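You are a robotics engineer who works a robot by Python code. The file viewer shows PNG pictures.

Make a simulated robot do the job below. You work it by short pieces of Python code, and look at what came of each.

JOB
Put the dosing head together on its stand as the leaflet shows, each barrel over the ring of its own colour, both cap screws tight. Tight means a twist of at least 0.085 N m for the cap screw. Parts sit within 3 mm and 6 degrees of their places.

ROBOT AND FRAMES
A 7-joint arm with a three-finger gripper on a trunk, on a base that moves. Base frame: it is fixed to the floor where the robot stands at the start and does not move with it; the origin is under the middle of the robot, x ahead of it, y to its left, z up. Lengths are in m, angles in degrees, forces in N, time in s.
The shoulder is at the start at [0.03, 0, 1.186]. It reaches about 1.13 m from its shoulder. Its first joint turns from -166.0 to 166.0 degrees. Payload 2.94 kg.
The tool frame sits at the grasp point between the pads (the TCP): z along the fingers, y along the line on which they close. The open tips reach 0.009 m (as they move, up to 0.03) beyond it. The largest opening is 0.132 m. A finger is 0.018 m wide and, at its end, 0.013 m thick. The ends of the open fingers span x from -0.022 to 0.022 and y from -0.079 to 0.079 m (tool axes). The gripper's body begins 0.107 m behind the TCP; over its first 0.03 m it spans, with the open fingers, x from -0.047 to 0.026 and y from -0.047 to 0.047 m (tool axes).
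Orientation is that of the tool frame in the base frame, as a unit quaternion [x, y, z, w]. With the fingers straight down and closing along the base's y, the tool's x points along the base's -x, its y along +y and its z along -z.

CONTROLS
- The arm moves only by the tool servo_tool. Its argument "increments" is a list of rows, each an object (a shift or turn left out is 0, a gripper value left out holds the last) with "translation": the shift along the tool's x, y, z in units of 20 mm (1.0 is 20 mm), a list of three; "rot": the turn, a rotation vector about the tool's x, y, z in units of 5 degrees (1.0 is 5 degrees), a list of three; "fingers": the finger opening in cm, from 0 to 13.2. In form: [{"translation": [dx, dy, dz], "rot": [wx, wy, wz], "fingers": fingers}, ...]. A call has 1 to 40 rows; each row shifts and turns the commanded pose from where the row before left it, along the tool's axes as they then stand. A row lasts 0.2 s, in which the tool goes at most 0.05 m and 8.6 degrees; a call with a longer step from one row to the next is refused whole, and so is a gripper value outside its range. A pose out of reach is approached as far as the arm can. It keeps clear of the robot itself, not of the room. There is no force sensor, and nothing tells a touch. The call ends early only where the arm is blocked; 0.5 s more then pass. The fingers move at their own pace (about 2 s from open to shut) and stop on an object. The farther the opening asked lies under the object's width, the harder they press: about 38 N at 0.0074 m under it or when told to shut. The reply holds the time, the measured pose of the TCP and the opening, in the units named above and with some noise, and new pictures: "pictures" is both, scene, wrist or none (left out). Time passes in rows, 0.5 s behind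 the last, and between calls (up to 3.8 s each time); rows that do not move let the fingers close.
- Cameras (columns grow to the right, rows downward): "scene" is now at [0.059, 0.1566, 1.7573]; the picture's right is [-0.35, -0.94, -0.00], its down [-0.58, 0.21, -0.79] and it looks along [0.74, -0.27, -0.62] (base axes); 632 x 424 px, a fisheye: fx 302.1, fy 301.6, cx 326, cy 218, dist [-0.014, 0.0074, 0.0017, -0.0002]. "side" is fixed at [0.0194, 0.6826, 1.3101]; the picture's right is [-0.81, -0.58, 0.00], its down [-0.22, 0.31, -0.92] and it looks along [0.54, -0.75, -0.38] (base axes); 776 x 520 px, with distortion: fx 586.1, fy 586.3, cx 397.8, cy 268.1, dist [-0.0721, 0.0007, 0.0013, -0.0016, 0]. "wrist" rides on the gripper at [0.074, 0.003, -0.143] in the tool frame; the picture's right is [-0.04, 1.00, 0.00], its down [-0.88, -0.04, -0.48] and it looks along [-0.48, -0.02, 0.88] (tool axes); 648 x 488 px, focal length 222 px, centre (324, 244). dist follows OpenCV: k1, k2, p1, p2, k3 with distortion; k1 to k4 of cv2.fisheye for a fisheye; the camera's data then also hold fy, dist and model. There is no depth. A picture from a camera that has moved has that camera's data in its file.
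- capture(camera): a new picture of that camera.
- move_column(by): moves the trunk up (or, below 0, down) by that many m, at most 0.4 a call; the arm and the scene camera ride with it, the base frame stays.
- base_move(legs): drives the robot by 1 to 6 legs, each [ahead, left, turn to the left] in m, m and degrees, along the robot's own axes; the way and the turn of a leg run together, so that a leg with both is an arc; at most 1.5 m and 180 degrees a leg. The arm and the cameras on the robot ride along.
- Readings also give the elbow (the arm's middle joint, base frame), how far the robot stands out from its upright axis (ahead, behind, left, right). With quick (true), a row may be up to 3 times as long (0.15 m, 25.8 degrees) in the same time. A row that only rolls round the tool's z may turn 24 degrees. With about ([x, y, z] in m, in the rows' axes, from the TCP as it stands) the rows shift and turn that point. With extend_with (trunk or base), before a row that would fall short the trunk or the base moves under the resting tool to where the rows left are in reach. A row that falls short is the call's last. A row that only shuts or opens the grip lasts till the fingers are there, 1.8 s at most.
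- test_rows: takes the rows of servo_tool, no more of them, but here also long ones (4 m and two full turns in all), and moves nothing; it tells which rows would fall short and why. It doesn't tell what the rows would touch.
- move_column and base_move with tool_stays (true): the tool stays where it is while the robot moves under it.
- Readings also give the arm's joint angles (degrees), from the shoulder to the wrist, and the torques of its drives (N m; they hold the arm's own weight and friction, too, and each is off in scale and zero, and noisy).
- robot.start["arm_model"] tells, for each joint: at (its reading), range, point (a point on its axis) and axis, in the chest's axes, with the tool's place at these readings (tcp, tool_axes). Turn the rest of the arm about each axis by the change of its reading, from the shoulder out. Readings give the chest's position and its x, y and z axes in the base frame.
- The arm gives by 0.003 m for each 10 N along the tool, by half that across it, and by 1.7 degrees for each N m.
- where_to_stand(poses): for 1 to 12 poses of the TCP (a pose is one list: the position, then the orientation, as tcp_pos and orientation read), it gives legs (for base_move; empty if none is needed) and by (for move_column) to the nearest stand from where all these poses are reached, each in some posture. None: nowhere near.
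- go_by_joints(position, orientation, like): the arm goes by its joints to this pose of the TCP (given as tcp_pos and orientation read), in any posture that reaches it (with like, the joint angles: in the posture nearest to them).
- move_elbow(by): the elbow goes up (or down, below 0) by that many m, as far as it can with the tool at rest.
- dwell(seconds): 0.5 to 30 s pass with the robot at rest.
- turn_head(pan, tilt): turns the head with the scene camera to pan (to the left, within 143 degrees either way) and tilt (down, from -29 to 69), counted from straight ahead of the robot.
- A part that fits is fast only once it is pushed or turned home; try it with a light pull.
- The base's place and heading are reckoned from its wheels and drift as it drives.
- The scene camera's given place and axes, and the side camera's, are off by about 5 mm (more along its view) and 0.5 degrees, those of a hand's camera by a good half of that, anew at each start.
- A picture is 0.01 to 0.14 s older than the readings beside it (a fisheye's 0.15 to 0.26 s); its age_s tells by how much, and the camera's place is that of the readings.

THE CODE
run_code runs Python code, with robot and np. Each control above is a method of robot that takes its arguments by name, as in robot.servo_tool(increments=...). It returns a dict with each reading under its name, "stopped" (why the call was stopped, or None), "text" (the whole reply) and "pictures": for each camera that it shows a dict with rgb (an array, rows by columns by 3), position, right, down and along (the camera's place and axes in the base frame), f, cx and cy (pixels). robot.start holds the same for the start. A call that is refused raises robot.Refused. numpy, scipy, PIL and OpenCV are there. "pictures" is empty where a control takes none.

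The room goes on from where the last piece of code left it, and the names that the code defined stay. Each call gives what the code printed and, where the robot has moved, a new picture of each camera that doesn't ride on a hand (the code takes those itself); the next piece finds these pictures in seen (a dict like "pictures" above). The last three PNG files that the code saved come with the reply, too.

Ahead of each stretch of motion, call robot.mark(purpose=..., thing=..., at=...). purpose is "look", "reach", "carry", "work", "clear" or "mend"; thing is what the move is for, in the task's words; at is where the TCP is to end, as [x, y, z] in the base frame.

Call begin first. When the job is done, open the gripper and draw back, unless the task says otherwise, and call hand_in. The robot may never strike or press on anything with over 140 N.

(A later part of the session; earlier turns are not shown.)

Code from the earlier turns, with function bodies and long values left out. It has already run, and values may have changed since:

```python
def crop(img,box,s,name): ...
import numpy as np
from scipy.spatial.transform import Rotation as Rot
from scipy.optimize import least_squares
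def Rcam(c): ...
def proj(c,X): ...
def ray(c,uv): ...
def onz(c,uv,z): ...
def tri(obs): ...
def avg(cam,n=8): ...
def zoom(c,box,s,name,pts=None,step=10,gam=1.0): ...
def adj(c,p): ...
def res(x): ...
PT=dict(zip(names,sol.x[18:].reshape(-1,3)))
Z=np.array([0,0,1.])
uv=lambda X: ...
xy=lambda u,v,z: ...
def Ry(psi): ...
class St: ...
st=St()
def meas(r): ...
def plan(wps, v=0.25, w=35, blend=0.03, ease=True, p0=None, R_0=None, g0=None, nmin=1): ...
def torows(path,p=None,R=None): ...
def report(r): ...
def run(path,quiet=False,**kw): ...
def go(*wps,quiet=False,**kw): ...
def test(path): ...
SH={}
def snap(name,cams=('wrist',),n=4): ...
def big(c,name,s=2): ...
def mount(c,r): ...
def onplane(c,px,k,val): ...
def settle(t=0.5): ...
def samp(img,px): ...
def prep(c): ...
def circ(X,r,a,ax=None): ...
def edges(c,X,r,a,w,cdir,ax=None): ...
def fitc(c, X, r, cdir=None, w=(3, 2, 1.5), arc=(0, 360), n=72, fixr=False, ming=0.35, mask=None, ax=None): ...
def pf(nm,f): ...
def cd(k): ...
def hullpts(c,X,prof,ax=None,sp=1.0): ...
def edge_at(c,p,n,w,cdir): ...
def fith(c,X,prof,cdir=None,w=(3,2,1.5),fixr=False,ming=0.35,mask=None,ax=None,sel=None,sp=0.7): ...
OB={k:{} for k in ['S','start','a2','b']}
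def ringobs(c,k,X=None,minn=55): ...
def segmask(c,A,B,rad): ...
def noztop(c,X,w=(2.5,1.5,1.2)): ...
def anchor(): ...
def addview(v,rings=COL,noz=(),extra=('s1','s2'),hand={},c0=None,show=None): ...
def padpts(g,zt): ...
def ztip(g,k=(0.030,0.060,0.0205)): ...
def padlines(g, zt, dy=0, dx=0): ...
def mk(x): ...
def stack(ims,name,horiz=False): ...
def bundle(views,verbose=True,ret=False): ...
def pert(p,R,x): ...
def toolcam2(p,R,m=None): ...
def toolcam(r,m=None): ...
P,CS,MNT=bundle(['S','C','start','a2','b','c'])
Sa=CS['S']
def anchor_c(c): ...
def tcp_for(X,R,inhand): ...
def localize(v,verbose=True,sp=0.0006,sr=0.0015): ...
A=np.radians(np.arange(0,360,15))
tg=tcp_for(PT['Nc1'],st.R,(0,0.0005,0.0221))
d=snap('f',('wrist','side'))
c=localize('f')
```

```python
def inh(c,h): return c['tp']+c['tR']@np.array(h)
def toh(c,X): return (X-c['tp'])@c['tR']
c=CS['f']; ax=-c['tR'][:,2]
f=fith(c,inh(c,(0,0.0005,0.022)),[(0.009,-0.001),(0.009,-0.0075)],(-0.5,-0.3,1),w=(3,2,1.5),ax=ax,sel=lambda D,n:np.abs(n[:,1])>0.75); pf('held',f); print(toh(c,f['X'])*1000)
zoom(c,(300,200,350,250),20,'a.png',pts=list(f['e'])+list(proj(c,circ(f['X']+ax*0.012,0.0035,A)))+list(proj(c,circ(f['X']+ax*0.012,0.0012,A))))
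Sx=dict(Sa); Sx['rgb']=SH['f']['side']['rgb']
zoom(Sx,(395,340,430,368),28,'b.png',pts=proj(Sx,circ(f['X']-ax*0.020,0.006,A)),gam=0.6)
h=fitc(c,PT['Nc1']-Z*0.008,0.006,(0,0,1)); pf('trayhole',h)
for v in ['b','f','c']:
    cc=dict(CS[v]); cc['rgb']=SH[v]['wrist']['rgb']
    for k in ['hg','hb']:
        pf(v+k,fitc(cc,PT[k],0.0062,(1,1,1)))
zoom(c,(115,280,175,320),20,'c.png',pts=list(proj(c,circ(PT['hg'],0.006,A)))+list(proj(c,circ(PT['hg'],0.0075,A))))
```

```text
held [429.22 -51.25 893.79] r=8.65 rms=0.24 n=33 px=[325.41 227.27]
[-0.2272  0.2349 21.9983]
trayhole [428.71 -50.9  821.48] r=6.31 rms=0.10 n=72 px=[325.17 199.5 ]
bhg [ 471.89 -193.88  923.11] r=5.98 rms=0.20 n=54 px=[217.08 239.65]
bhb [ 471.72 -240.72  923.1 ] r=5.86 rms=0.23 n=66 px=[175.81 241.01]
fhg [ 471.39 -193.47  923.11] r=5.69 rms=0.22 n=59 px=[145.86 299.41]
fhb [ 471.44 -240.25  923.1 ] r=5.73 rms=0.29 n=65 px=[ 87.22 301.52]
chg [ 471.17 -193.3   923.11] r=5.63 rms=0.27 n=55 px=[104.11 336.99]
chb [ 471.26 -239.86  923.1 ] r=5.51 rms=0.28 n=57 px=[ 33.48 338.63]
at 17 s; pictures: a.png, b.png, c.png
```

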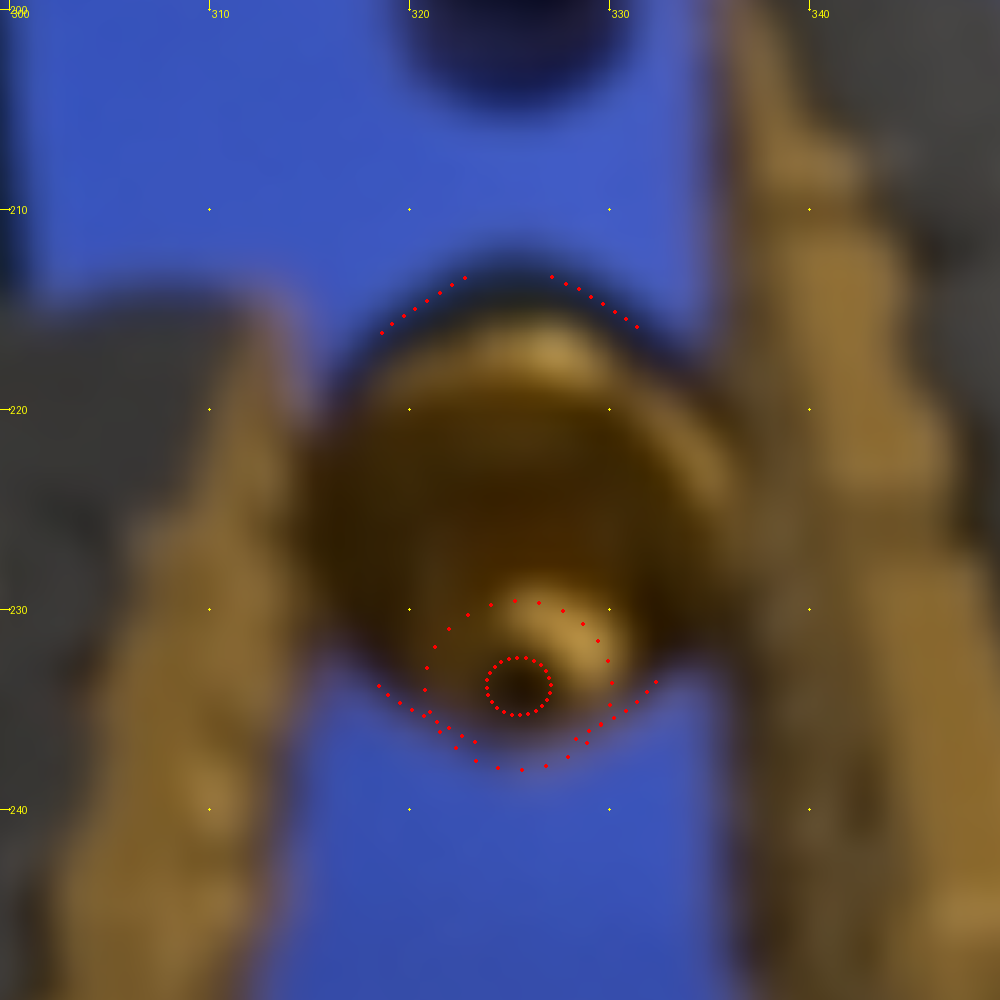

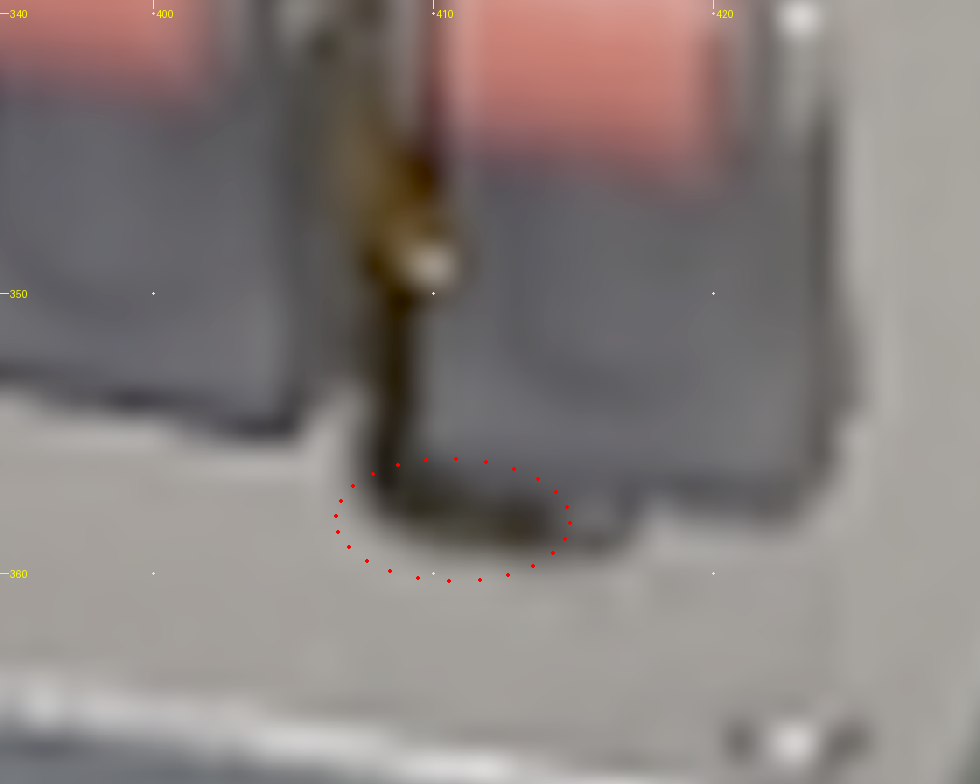

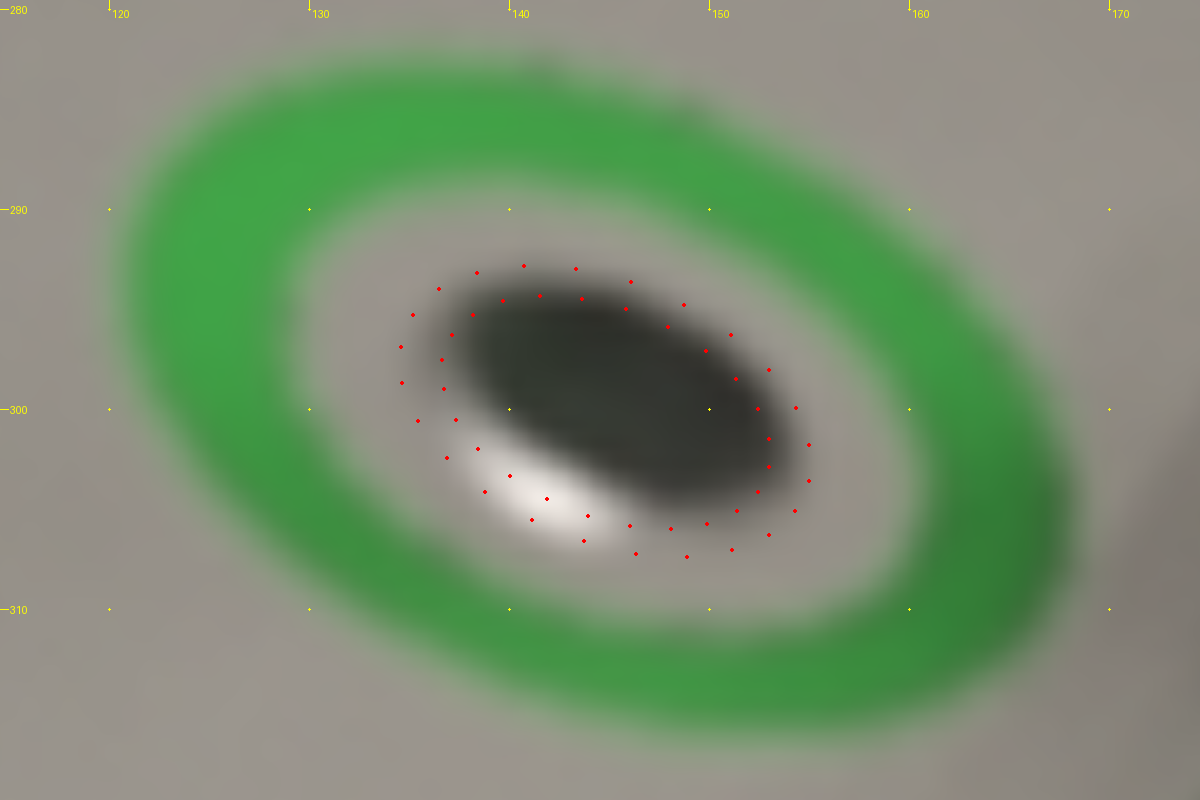

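```python
anchor_c(CS['f']); H=np.array([-0.0002,0.0003,0.022])
tg=tcp_for(PT['hv']+Z*(0.008+0.012+0.007),Ry(0),H)
go((xy(0.50,-0.07,0.985),Ry(0),None),(xy(0.535,-0.14,1.0),None,None),(xy(0.53,-0.225,1.0),None,None),(tg+Z*0.02,None,None),(tg,None,None),v=0.16)
settle()
d=snap('g',('wrist','side'))
addview('g',extra=('dtop',),show='a.png')
c=localize('g'); print('hole in tool',toh(c,PT['hv'])*1000,'part-hole',uv(inh(c,H+[0,0,0.02])-PT['hv'])*1000)
zoom(d['side'],(370,220,440,290),14,'b.png')
```

```text
t=20.1 uvz [ 515.3 -258.5  973.7] err [-1.6 -2.1  1.6] rot [-0.18 -0.44 -0.12] gap 0.0168 q [9.8, 14.5, 29.6, 95.8, 0.2, 39.5, -27.4] tq [0.15, -25.76, -21.22, -9.71, -0.07, -0.24, 0.1] 
t=20.6 uvz [ 515.4 -258.6  973.6] err [-1.5 -2.2  1.5] rot [ 0.08 -0.24 -0.12] gap 0.0168 q [9.8, 14.6, 29.6, 95.7, 0.3, 39.6, -27.4] tq [0.0, -26.15, -21.45, -9.55, -0.12, -0.25, 0.1] 
ghy [ 516.66 -180.04  923.11] r=17.14 rms=0.07 n=72 px=[411.99 211.75]
ghg [ 471.67 -194.74  923.11] r=17.25 rms=0.08 n=72 px=[401.79 159.71]
ghb [ 471.77 -242.02  923.1 ] r=17.21 rms=0.07 n=72 px=[343.12 162.5 ]
gdtop [ 484.28 -409.26  803.97] r=52.75 rms=0.10 n=72 px=[210.1  163.94]
loc g [ 516.03 -258.01  973.03] corr [ 0.63  0.55 -0.57] [-0.16 -0.02  0.04] sd [0.1  0.12 0.21] tilt [ 0.26 -0.08] res 0.43
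hole in tool [-0.817   2.0005 49.9175] part-hole [-0.6558 -1.6886  7.9169]
at 21 s; pictures: scene, side, a.png, b.png
```

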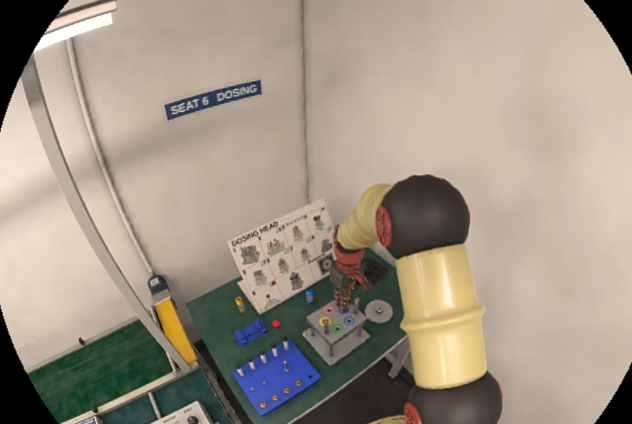

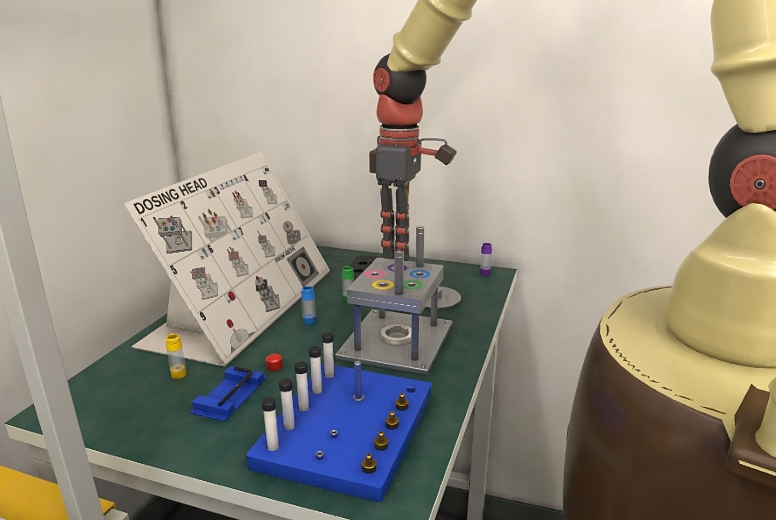

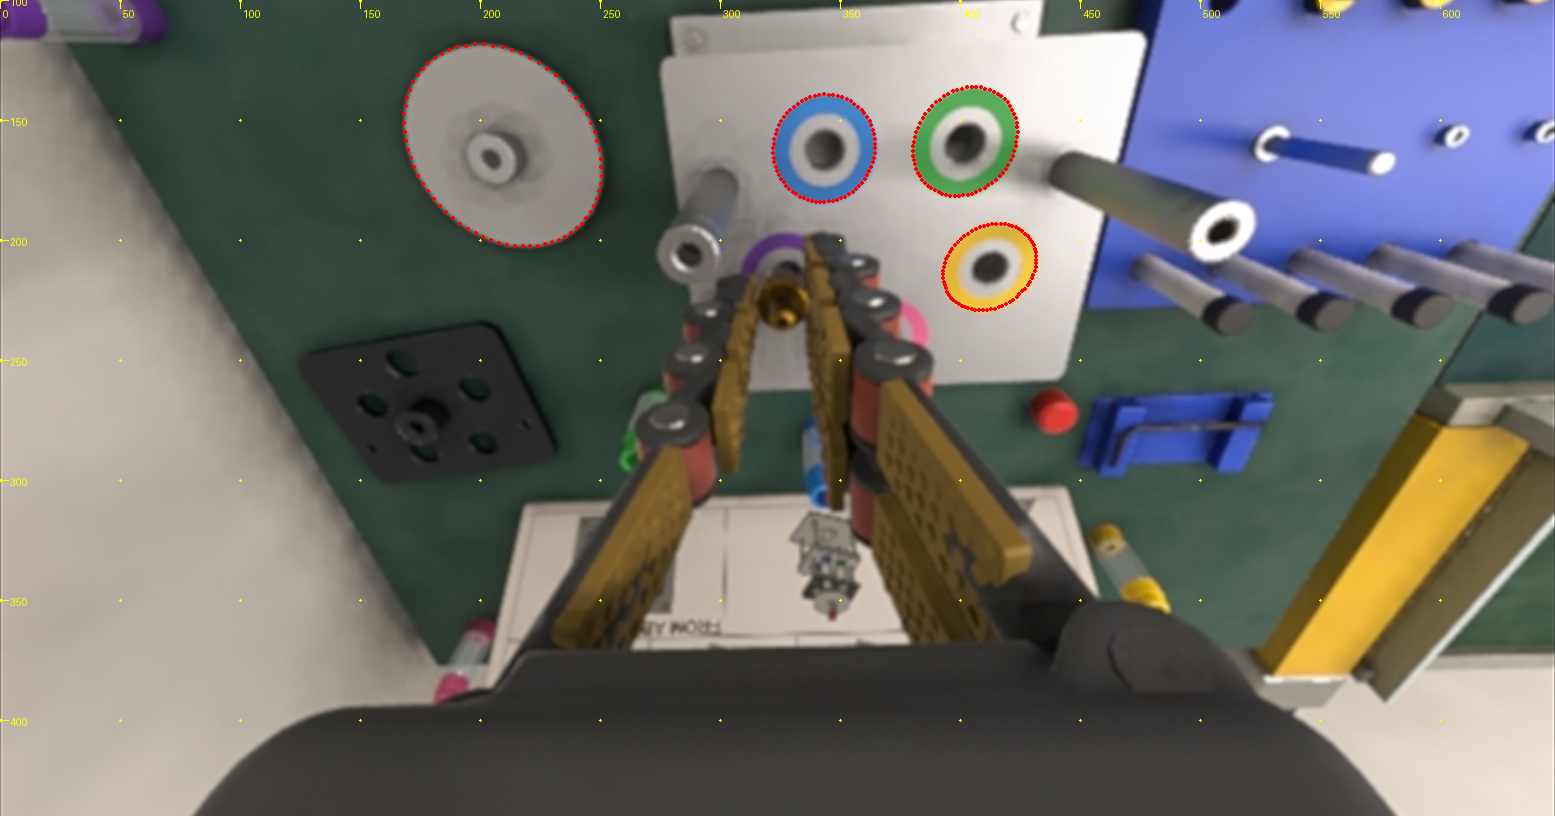

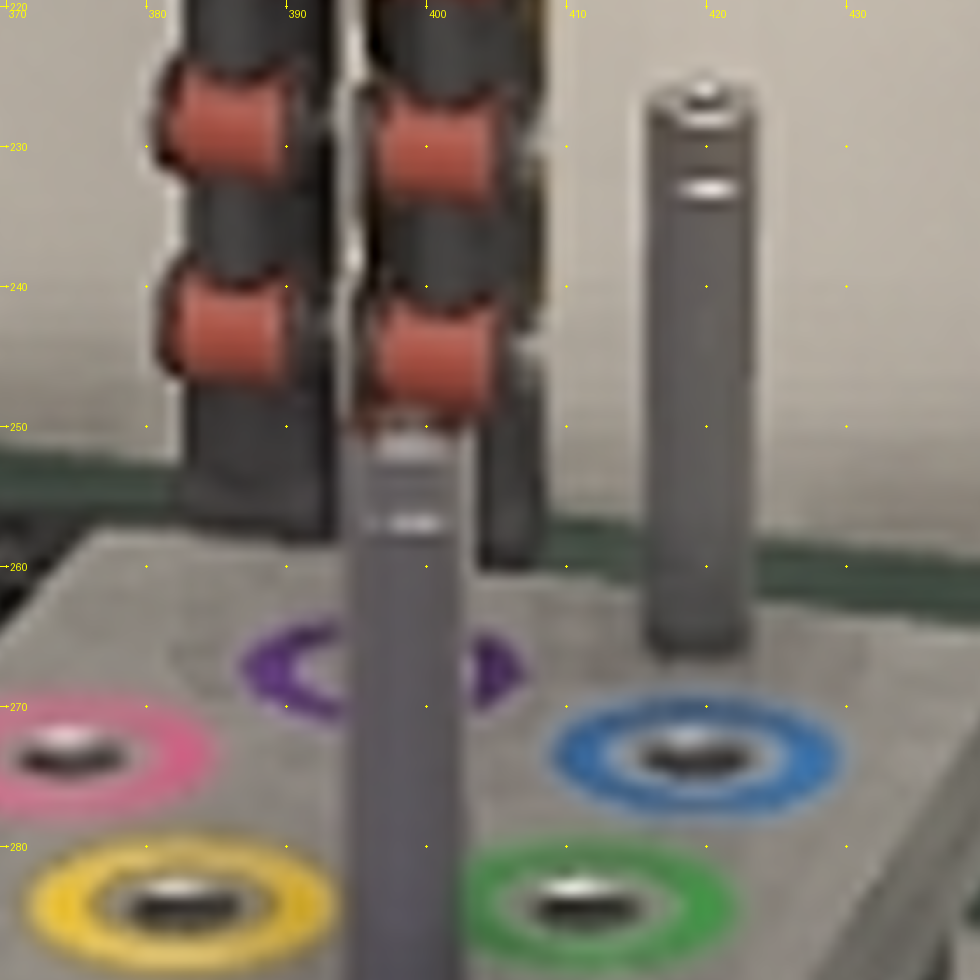

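```python
def postfit(c,k,w=(3,2,1.5)):
    # far rim and bore of the post's top
    f=fitc(c,PT[k],0.0058,None,w=w); return f
for v in ['g','a2','b']:
    cc=dict(CS[v]); cc['rgb']=SH[v]['wrist']['rgb']
    for k in ['postL','postR']:
        pf(v+k,postfit(cc,k)); pf(v+k+' bore',fitc(cc,PT[k],0.0027,(1,1,1),w=(2,1.5)))
zoom(CS['g'],(265,185,310,230),16,'a.png',pts=proj(CS['g'],np.r_[circ(PT['postR'],0.006,A),circ(PT['postR'],0.003,A)]))
anchor_c(CS['g'])
tg=tcp_for(PT['hv']+Z*(0.02+0.001),st.R,H)
go((tg+Z*0.003,None,None),(tg,None,None),v=0.02)
settle()
d=snap('h',('wrist',))
addview('h',extra=('dtop',))
c=localize('h'); print('part-hole',uv(inh(c,H+[0,0,0.02])-PT['hv'])*1000)
zoom(c,(290,180,370,250),14,'b.png',pts=proj(c,np.r_[circ(PT['hv'],0.017,A)]))
```

```text
gpostL [ 482.34 -157.54  994.5 ] r=6.83 rms=0.21 n=69 px=[508.79 196.18]
gpostL bore [ 482.18 -157.45  994.5 ] r=3.19 rms=0.24 n=54 px=[509.08 195.88]
gpostR [ 481.37 -277.55  994.5 ] r=5.70 rms=0.19 n=30 px=[287.17 203.31]
gpostR bore [ 482.81 -277.92  994.5 ] r=2.82 rms=0.18 n=72 px=[286.82 205.85]
a2postL [ 482.31 -157.27  994.5 ] r=7.03 rms=0.16 n=72 px=[468.72 211.38]
a2postL bore [ 482.32 -157.28  994.5 ] r=2.46 rms=0.18 n=72 px=[468.7  211.39]
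a2postR [ 482.76 -278.    994.5 ] r=2.45 rms=0.10 n=72 px=[347.97 224.13]
a2postR bore [ 482.75 -278.    994.5 ] r=2.45 rms=0.11 n=72 px=[347.97 224.13]
bpostL [ 480.28 -155.89  994.5 ] r=4.79 rms=0.19 n=49 px=[227.85 285.68]
bpostL bore [ 482.54 -157.88  994.5 ] r=2.12 rms=0.20 n=68 px=[226.2  287.85]
bpostR [ 483.16 -278.63  994.5 ] r=7.62 rms=0.19 n=59 px=[ 88.9  292.57]
bpostR bore [ 482.86 -278.27  994.5 ] r=2.50 rms=0.18 n=60 px=[ 89.11 292.28]
t=21.6 uvz [ 516.4 -255.8  966.1] err [-0.4  0.5 -0. ] rot [ 0.16  0.02 -0.04] gap 0.0168 q [9.5, 15.1, 29.9, 95.5, 0.3, 38.9, -27.1] tq [-0.58, -25.08, -21.04, -9.59, -0.02, -0.2, 0.13] 
t=22.1 uvz [ 516.6 -255.6  965.8] err [-0.2  0.8 -0.3] rot [ 0.16  0.02 -0.04] gap 0.0168 q [9.5, 15.2, 29.9, 95.5, 0.3, 38.8, -27.1] tq [0.21, -25.69, -21.56, -9.53, -0.13, -0.19, 0.08] 
hhy [ 515.8  -180.02  923.11] r=17.11 rms=0.08 n=72 px=[411.99 212.87]
hhg [ 470.94 -194.66  923.11] r=17.21 rms=0.07 n=72 px=[401.39 158.8 ]
hhb [ 471.07 -241.8   923.1 ] r=17.19 rms=0.06 n=72 px=[340.29 161.74]
hdtop [ 483.58 -408.78  803.97] r=52.62 rms=0.10 n=72 px=[205.04 163.52]
loc h [ 517.81 -255.3   965.74] corr [ 1.25  0.27 -0.06] [-0.14 -0.02  0.04] sd [0.09 0.1  0.18] tilt [ 0.27 -0.06] res 0.43
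part-hole [1.1245 1.0332 0.6285]
at 22 s; pictures: scene, side, a.png, b.png
```

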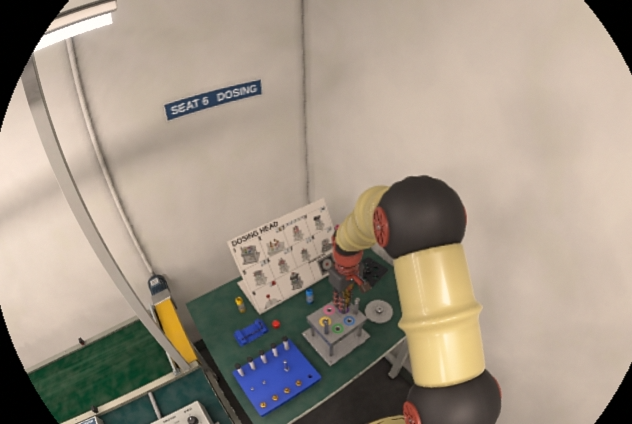

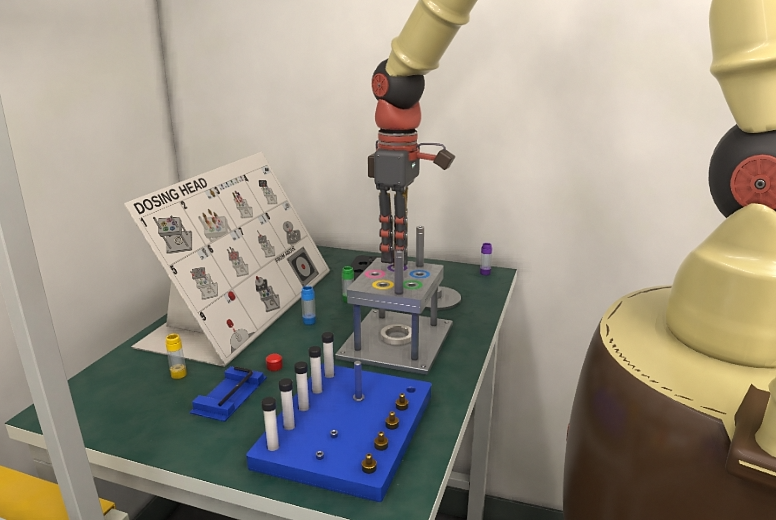

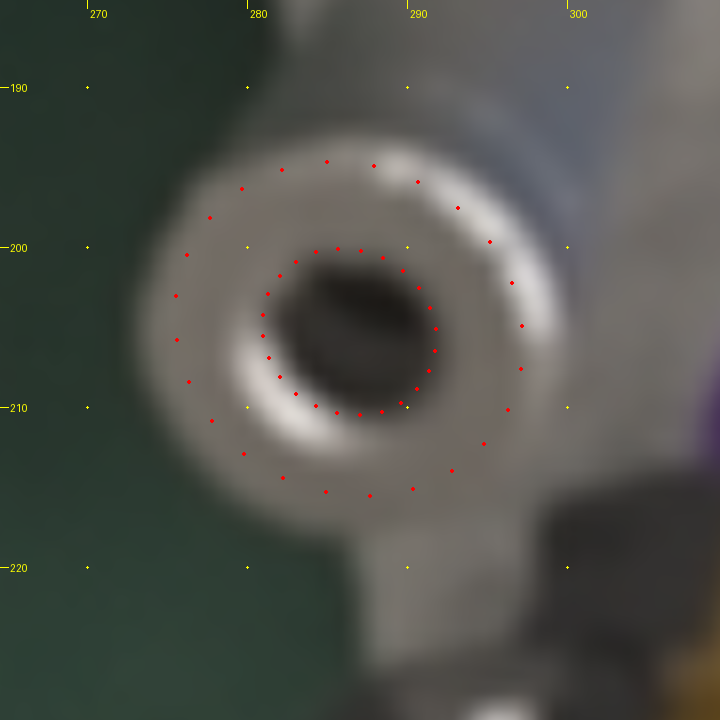

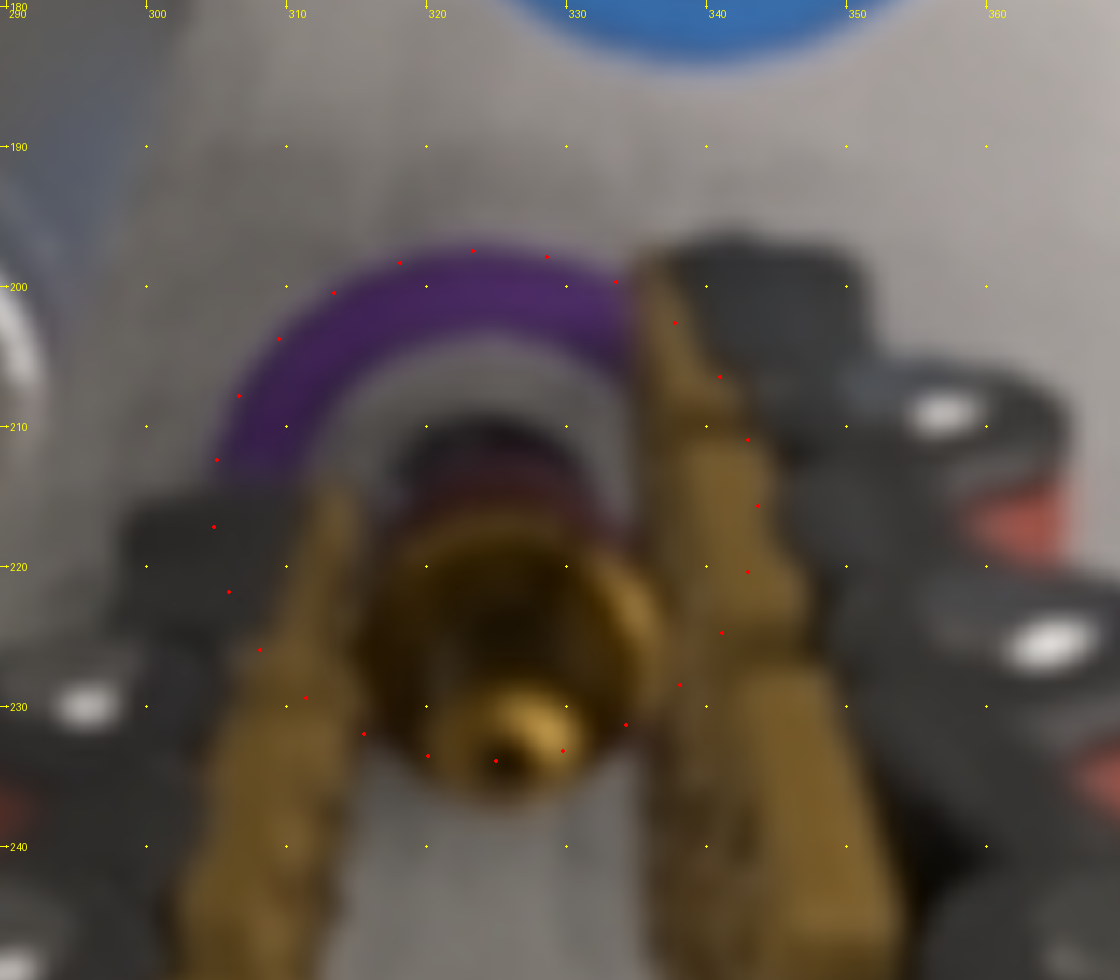

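```python
# rebuild the chain of commands without re-anchoring
def T4(p,R): T=np.eye(4); T[:3,:3]=R; T[:3,3]=p; return T
seq=[('a2',None),('b',None),('c','mb'),('d','c'),('e','d'),('f',None),('g','f'),('h','g')]
Wd=np.eye(4); prev=None
anch={'mb':meas(SH['b']['r']),'c':(CS['c']['tp'],CS['c']['tR']),'d':(CS['d']['tp'],CS['d']['tR']),'f':(CS['f']['tp'],CS['f']['tR']),'g':(CS['g']['tp'],CS['g']['tR'])}
for v,a in seq:
    if a: Wd=chain@np.linalg.inv(T4(*anch[a]))
    chain=Wd@T4(*SH[v]['cmd'][:2]); c=CS[v]; pm,Rm=meas(SH[v]['r'])
    print(v,'chain',np.round(uv(chain[:3,3])*1000,1),'true-chain',np.round(uv(c['tp']-chain[:3,3])*1000,2),np.round(uv(np.degrees(Rot.from_matrix(c['tR']@chain[:3,:3].T).as_rotvec())),2),'read-chain',np.round(uv(pm-chain[:3,3])*1000,2),SH[v]['r']['joint angles'],SH[v]['r']['chest position'],SH[v]['r']['chest axes'][2])
```

```text
a2 chain [ 460. -300. 1065.] true-chain [0.82 0.76 1.26] [-0.16 -0.32 -0.14] read-chain [0.97 0.84 1.1 ] [16.6, 6.6, 24.5, 100.3, 0.2, 48.1, -30.0] [0.0047, 0.0, 1.1858] [0.004, -0.0001, 1.0]
b chain [ 435.  -75. 1000.] true-chain [0.54 3.39 2.76] [-0.22 -0.08 -0.13] read-chain [0.39 4.3  3.  ] [-8.6, -2.9, 31.8, 115.7, -0.2, 35.2, -8.6] [0.0049, 0.0016, 1.1856] [0.0033, 0.0013, 1.0]
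c chain [427.2 -53.3 879.1] true-chain [0.61 3.36 1.08] [-0.24  0.15  0.24] read-chain [0.86 3.   1.3 ] [-11.5, 7.2, 40.7, 112.9, 0.0, 19.2, -6.4] [0.004, 0.0024, 1.1849] [0.0037, 0.0015, 1.0]
d chain [428.3 -54.7 850.5] true-chain [-0.75  2.82  1.72] [-0.04  0.11  0.07] read-chain [-1.24  1.35  2.2 ] [-11.0, 10.2, 42.6, 111.1, 1.2, 15.8, -7.6] [0.0041, 0.0025, 1.1848] [0.0038, 0.0016, 1.0]
e chain [429.5 -54.4 849.9] true-chain [0.08 3.09 1.66] [0.02 0.21 0.12] read-chain [0.33 2.4  1.74] [-11.1, 10.4, 42.5, 110.9, 1.1, 16.0, -7.3] [0.0041, 0.0025, 1.1848] [0.0038, 0.0016, 1.0]
f chain [429.4 -54.4 914.9] true-chain [-0.38  2.82  0.93] [0.06 0.24 0.12] read-chain [-0.24  2.88  1.44] [-11.0, 3.6, 38.3, 114.4, 0.7, 23.6, -7.0] [0.0038, 0.0024, 1.1848] [0.0035, 0.0015, 1.0]
g chain [ 516.6 -259.3  971.8] true-chain [-0.55  1.32  1.26] [-0.02 -0.02  0.04] read-chain [-1.18  0.77  1.83] [9.8, 14.6, 29.6, 95.7, 0.3, 39.6, -27.4] [0.0058, -0.0005, 1.1861] [0.0047, 0.0002, 1.0]
h chain [ 517.3 -257.7  964.9] true-chain [0.48 2.36 0.89] [-0.   -0.02  0.04] read-chain [-0.77  2.1   0.95] [9.5, 15.2, 29.9, 95.5, 0.3, 38.8, -27.1] [0.0057, -0.0004, 1.1861] [0.0047, 0.0002, 1.0]
at 22 s; pictures: none, as the robot has not moved
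```

```python
BS=[]
for v,a in seq:
    if a: Wd=chain@np.linalg.inv(T4(*anch[a]))
    elif v=='a2': Wd=np.eye(4)
    chain=Wd@T4(*SH[v]['cmd'][:2]); c=CS[v]
    if v!='e': BS.append((chain[:3,3].copy(),chain[:3,:3].copy(),np.r_[c['tp']-chain[:3,3],Rot.from_matrix(c['tR']@chain[:3,:3].T).as_rotvec()],v))
st.p,st.R=chain[:3,3].copy(),chain[:3,:3].copy()
def feat(p,R): return np.r_[p/0.25,R[:,0]/2.5,R[:,2]/0.7]
def bias(p,R):
    F=np.array([feat(b[0],b[1]) for b in BS]); Y=np.array([b[2] for b in BS]); f=feat(p,R); n=len(BS); t=np.arange(n)
    def kern(A,B,ta,tb):
        d2=((A[:,None]-B[None])**2).sum(-1); dt=np.abs(ta[:,None]-tb[None])
        return 4+4*np.exp(-d2/2)+0.15*np.exp(-d2*25/2)+0.25*np.exp(-dt/8.)
    K=kern(F,F,t,t)+np.eye(n)*0.25
    return (kern(f[None],F,np.array([n-1.]),t)@np.linalg.solve(K,Y))[0]
def cmdfor(p,R):
    b=bias(p,R); return p-b[:3],Rot.from_rotvec(-b[3:]).as_matrix()@R
def wp(p,R,g=None): q,Q=cmdfor(np.array(p),R); return (q,Q,g)
def learn(v):
    c=CS[v]; p,R,_=SH[v]['cmd']; y=np.r_[c['tp']-p,Rot.from_matrix(c['tR']@R.T).as_rotvec()]; b=bias(p,R)
    print('  off',np.round(uv(y[:3])*1000,2),np.round(np.degrees(uv(y[3:])),2),'pred',np.round(uv(b[:3])*1000,2)); BS.append((p.copy(),R.copy(),y,v))
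def report(r):
    p,R=meas(r); b=bias(st.p,st.R); e=np.degrees(Rot.from_matrix(R@st.R.T).as_rotvec()-b[3:])
    print('t=%.1f uvz'%r['time'],np.round(uv(p)*1000,1),'err',np.round(uv(p-st.p-b[:3])*1000,1),'rot',np.round(uv(e),2),'gap',r['finger_gap'],'q',r['joint angles'],'tq',r['joint torques'],'STOP:'+str(r['stopped']) if r['stopped'] else '')
print(uv(bias(st.p,st.R)[:3])*1000)
Rn=CS['h']['tR']
tg=tcp_for(PT['hv']+Z*0.008,Rn,H)
robot.mark(purpose='work',thing='nozzle into the violet ring',at=[float(a) for a in tg])
go(wp(tg+Z*0.011,Rn),wp(tg-Z*0.002,Rn),v=0.015)
settle()
d=snap('i',('wrist',))
addview('i',extra=('dtop',))
c=localize('i'); print('collar bottom - hole',uv(inh(c,H+[0,0,0.008])-PT['hv'])*1000)
zoom(c,(290,180,370,250),14,'b.png',pts=proj(c,np.r_[circ(PT['hv'],0.017,A),circ(inh(c,H-[0,0,0.012]),0.0012,A)]))
```

```text
[0.0565 1.8788 1.0654]
t=23.8 uvz [ 516.6 -257.   955.2] err [-0.1 -0.6  4.1] rot [ 0.14  0.02 -0.04] gap 0.0168 q [9.6, 16.1, 30.4, 95.2, 0.4, 37.8, -27.3] tq [0.41, -21.57, -17.89, -8.1, -0.32, -0.62, 0.1] 
t=24.3 uvz [ 516.5 -256.9  955. ] err [-0.2 -0.6  3.9] rot [ 0.11 -0.2  -0.06] gap 0.0168 q [9.6, 16.1, 30.4, 95.2, 0.4, 37.8, -27.3] tq [0.14, -21.2, -17.61, -7.99, -0.3, -0.73, 0.1] 
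ihy [ 516.78 -180.29  923.11] r=17.12 rms=0.08 n=72 px=[417.74 218.46]
ihg [ 471.86 -194.99  923.11] r=17.20 rms=0.06 n=72 px=[407.28 162.03]
ihb [ 472.   -242.11  923.1 ] r=17.21 rms=0.07 n=72 px=[342.67 165.15]
idtop [ 484.8  -409.28  803.97] r=52.68 rms=0.11 n=72 px=[201.86 165.47]
loc i [ 516.9  -256.39  954.84] corr [ 0.35  0.53 -0.16] [-0.11  0.03  0.01] sd [0.08 0.09 0.18] tilt [ 0.44 -0.07] res 0.53
collar bottom - hole [ 0.2467 -0.0495  1.7322]
at 24 s; pictures: scene, side, b.png
```

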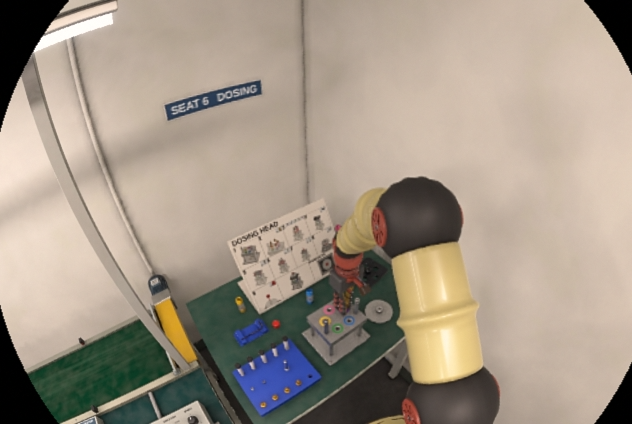

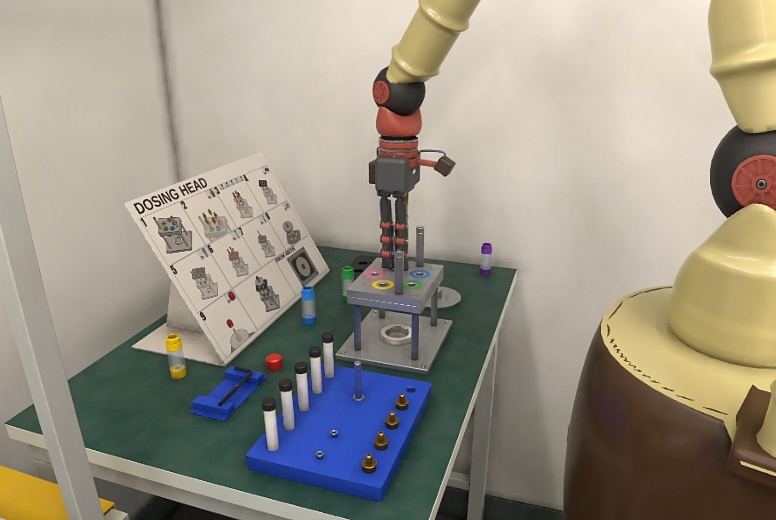

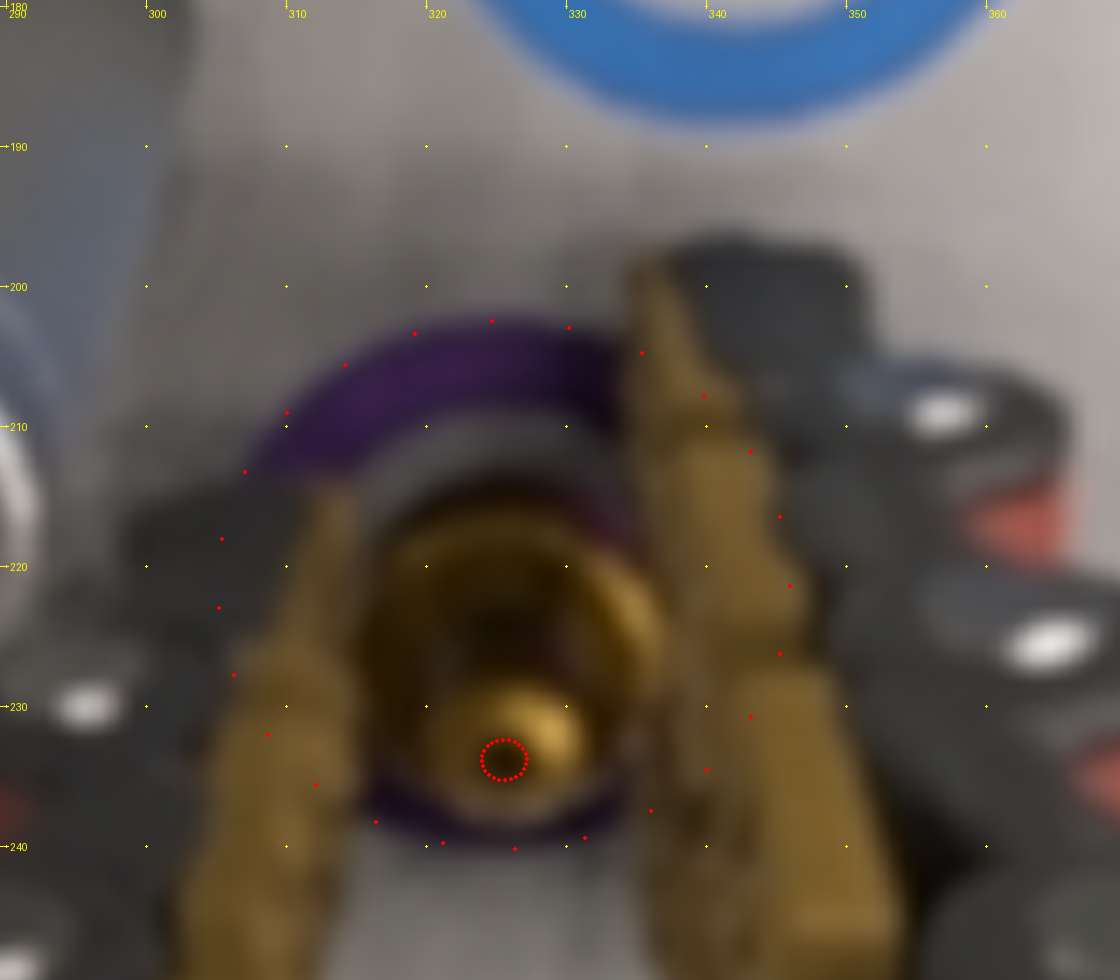

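```python
def look(v,cams=('wrist',),**kw):
    snap(v,cams); import io,contextlib
    with contextlib.redirect_stdout(io.StringIO()): addview(v,**kw)
    print('  seen',list(OB[v])); return localize(v)
go((st.p-Z*0.004,None,None),v=0.01)
c=look('j',extra=('dtop',)); print('collar bottom - hole',uv(inh(c,H+[0,0,0.008])-PT['hv'])*1000)
zoom(c,(290,180,370,250),14,'b.png',pts=proj(c,np.r_[circ(PT['hv'],0.017,A),circ(inh(c,H-[0,0,0.012]),0.0012,A)]))
```

```text
t=25.5 uvz [ 516.5 -257.5  954.4] err [-0.3 -1.2  7.3] rot [-0.01 -0.19 -0.06] gap 0.0168 q [9.6, 16.3, 30.5, 95.2, 0.3, 37.5, -27.3] tq [0.82, -19.39, -16.17, -6.72, -0.24, -0.88, 0.07] 
  seen ['hy', 'hg', 'hb', 'dtop']
loc j [ 516.93 -256.34  952.93] corr [ 0.46  1.18 -1.47] [-0.07 -0.02  0.03] sd [0.08 0.08 0.16] tilt [ 0.47 -0.14] res 0.31
collar bottom - hole [ 0.292  -0.0391 -0.1824]
at 26 s; pictures: scene, side, b.png
```

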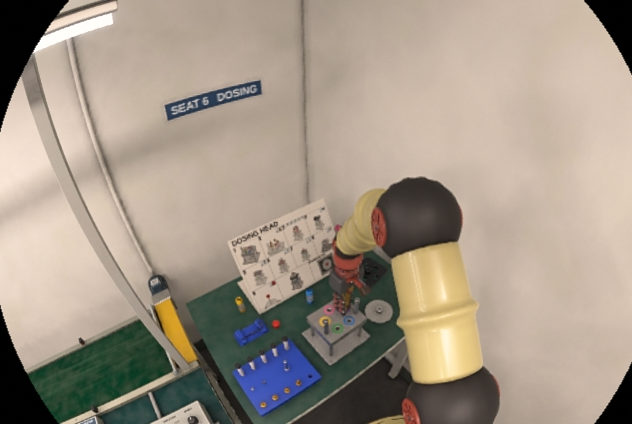

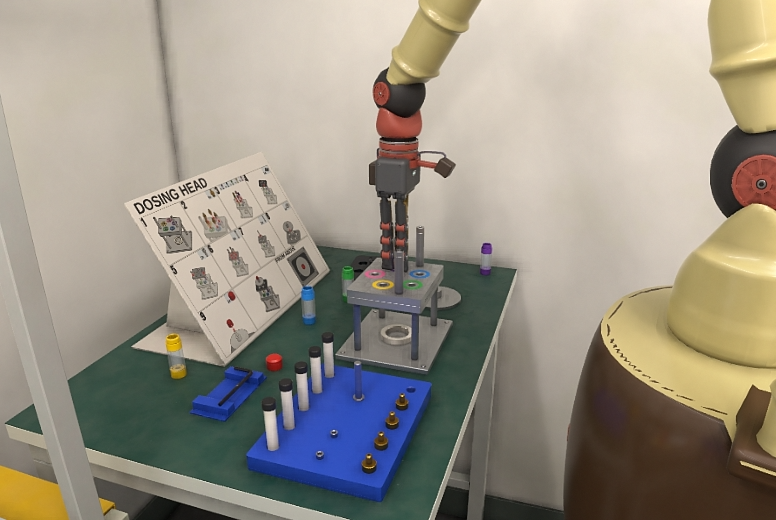

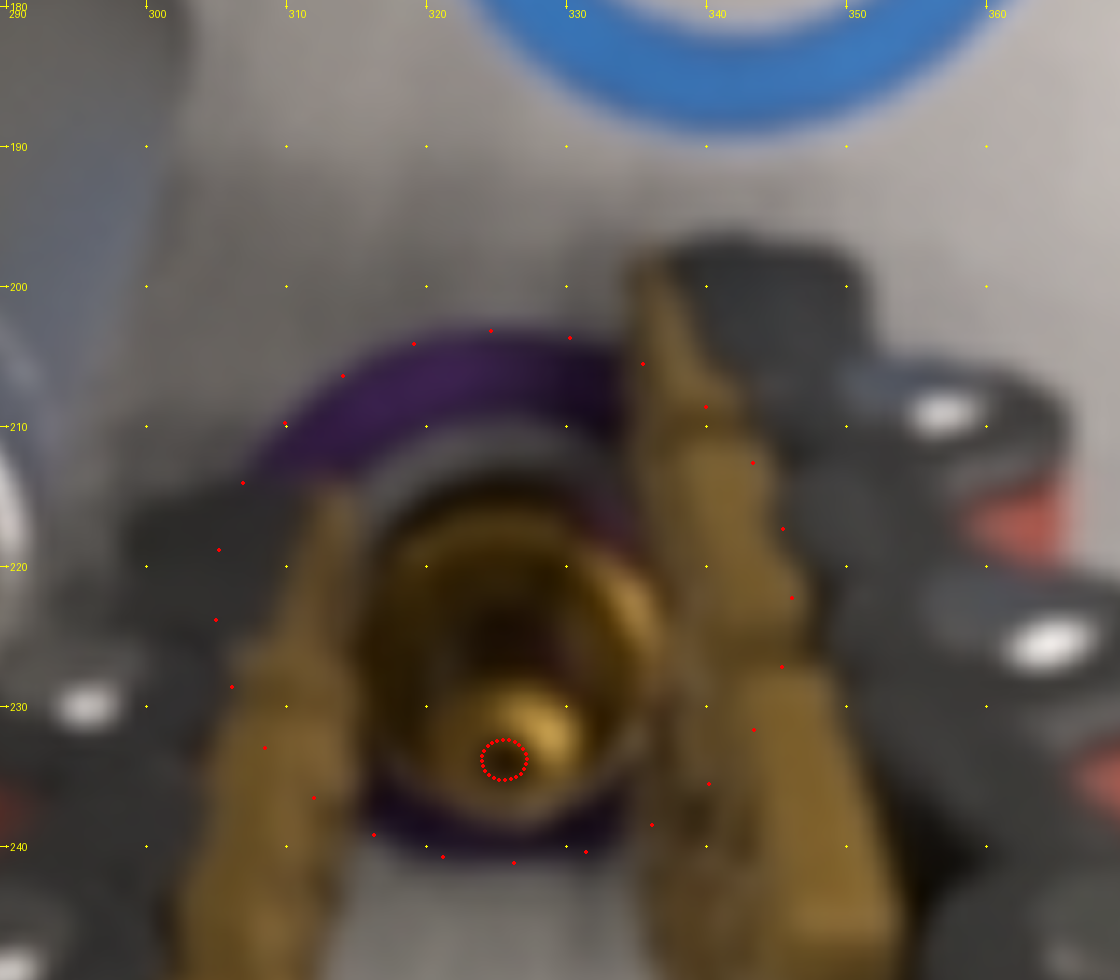

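```python
go((st.p-Z*0.003,None,None),v=0.01)
c=look('k',extra=('dtop',)); print('collar bottom - hole',uv(inh(c,H+[0,0,0.008])-PT['hv'])*1000)
go((st.p+Z*0.0115,None,None),v=0.02)
c=look('l',extra=('dtop',)); print('collar bottom - hole',uv(inh(c,H+[0,0,0.008])-PT['hv'])*1000)
zoom(c,(290,180,370,250),14,'b.png',pts=proj(c,np.r_[circ(PT['hv'],0.017,A),circ(inh(c,H-[0,0,0.012]),0.0012,A)]))
```

```text
t=26.6 uvz [ 516.6 -257.6  954.2] err [-0.2 -1.2 10.1] rot [-0.03 -0.3  -0.06] gap 0.0168 q [9.6, 16.5, 30.5, 95.0, 0.3, 37.5, -27.2] tq [-0.06, -15.57, -12.96, -5.8, -0.23, -1.23, 0.16] 
  seen ['hy', 'hg', 'hb', 'dtop']
loc k [ 517.03 -256.4   952.8 ] corr [ 0.47  1.15 -1.4 ] [-0.08  0.03 -0.01] sd [0.08 0.08 0.17] tilt [ 0.53 -0.16] res 0.42
collar bottom - hole [ 0.4238 -0.1098 -0.3135]
t=27.8 uvz [ 516.7 -257.6  954.3] err [-0.1 -1.2 -1.3] rot [ 0.03  0.05 -0.03] gap 0.0168 q [9.7, 15.9, 30.6, 95.4, 0.4, 37.5, -27.3] tq [1.09, -29.99, -24.27, -10.58, -0.2, 0.26, 0.07] 
  seen ['hy', 'hg', 'hb', 'dtop']
loc l [ 517.22 -256.46  952.75] corr [ 0.56  1.13 -1.55] [-0.02 -0.04  0.03] sd [0.08 0.07 0.16] tilt [ 0.26 -0.06] res 0.3
collar bottom - hole [ 0.4753 -0.1109 -0.359 ]
at 28 s; pictures: scene, side, b.png
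```

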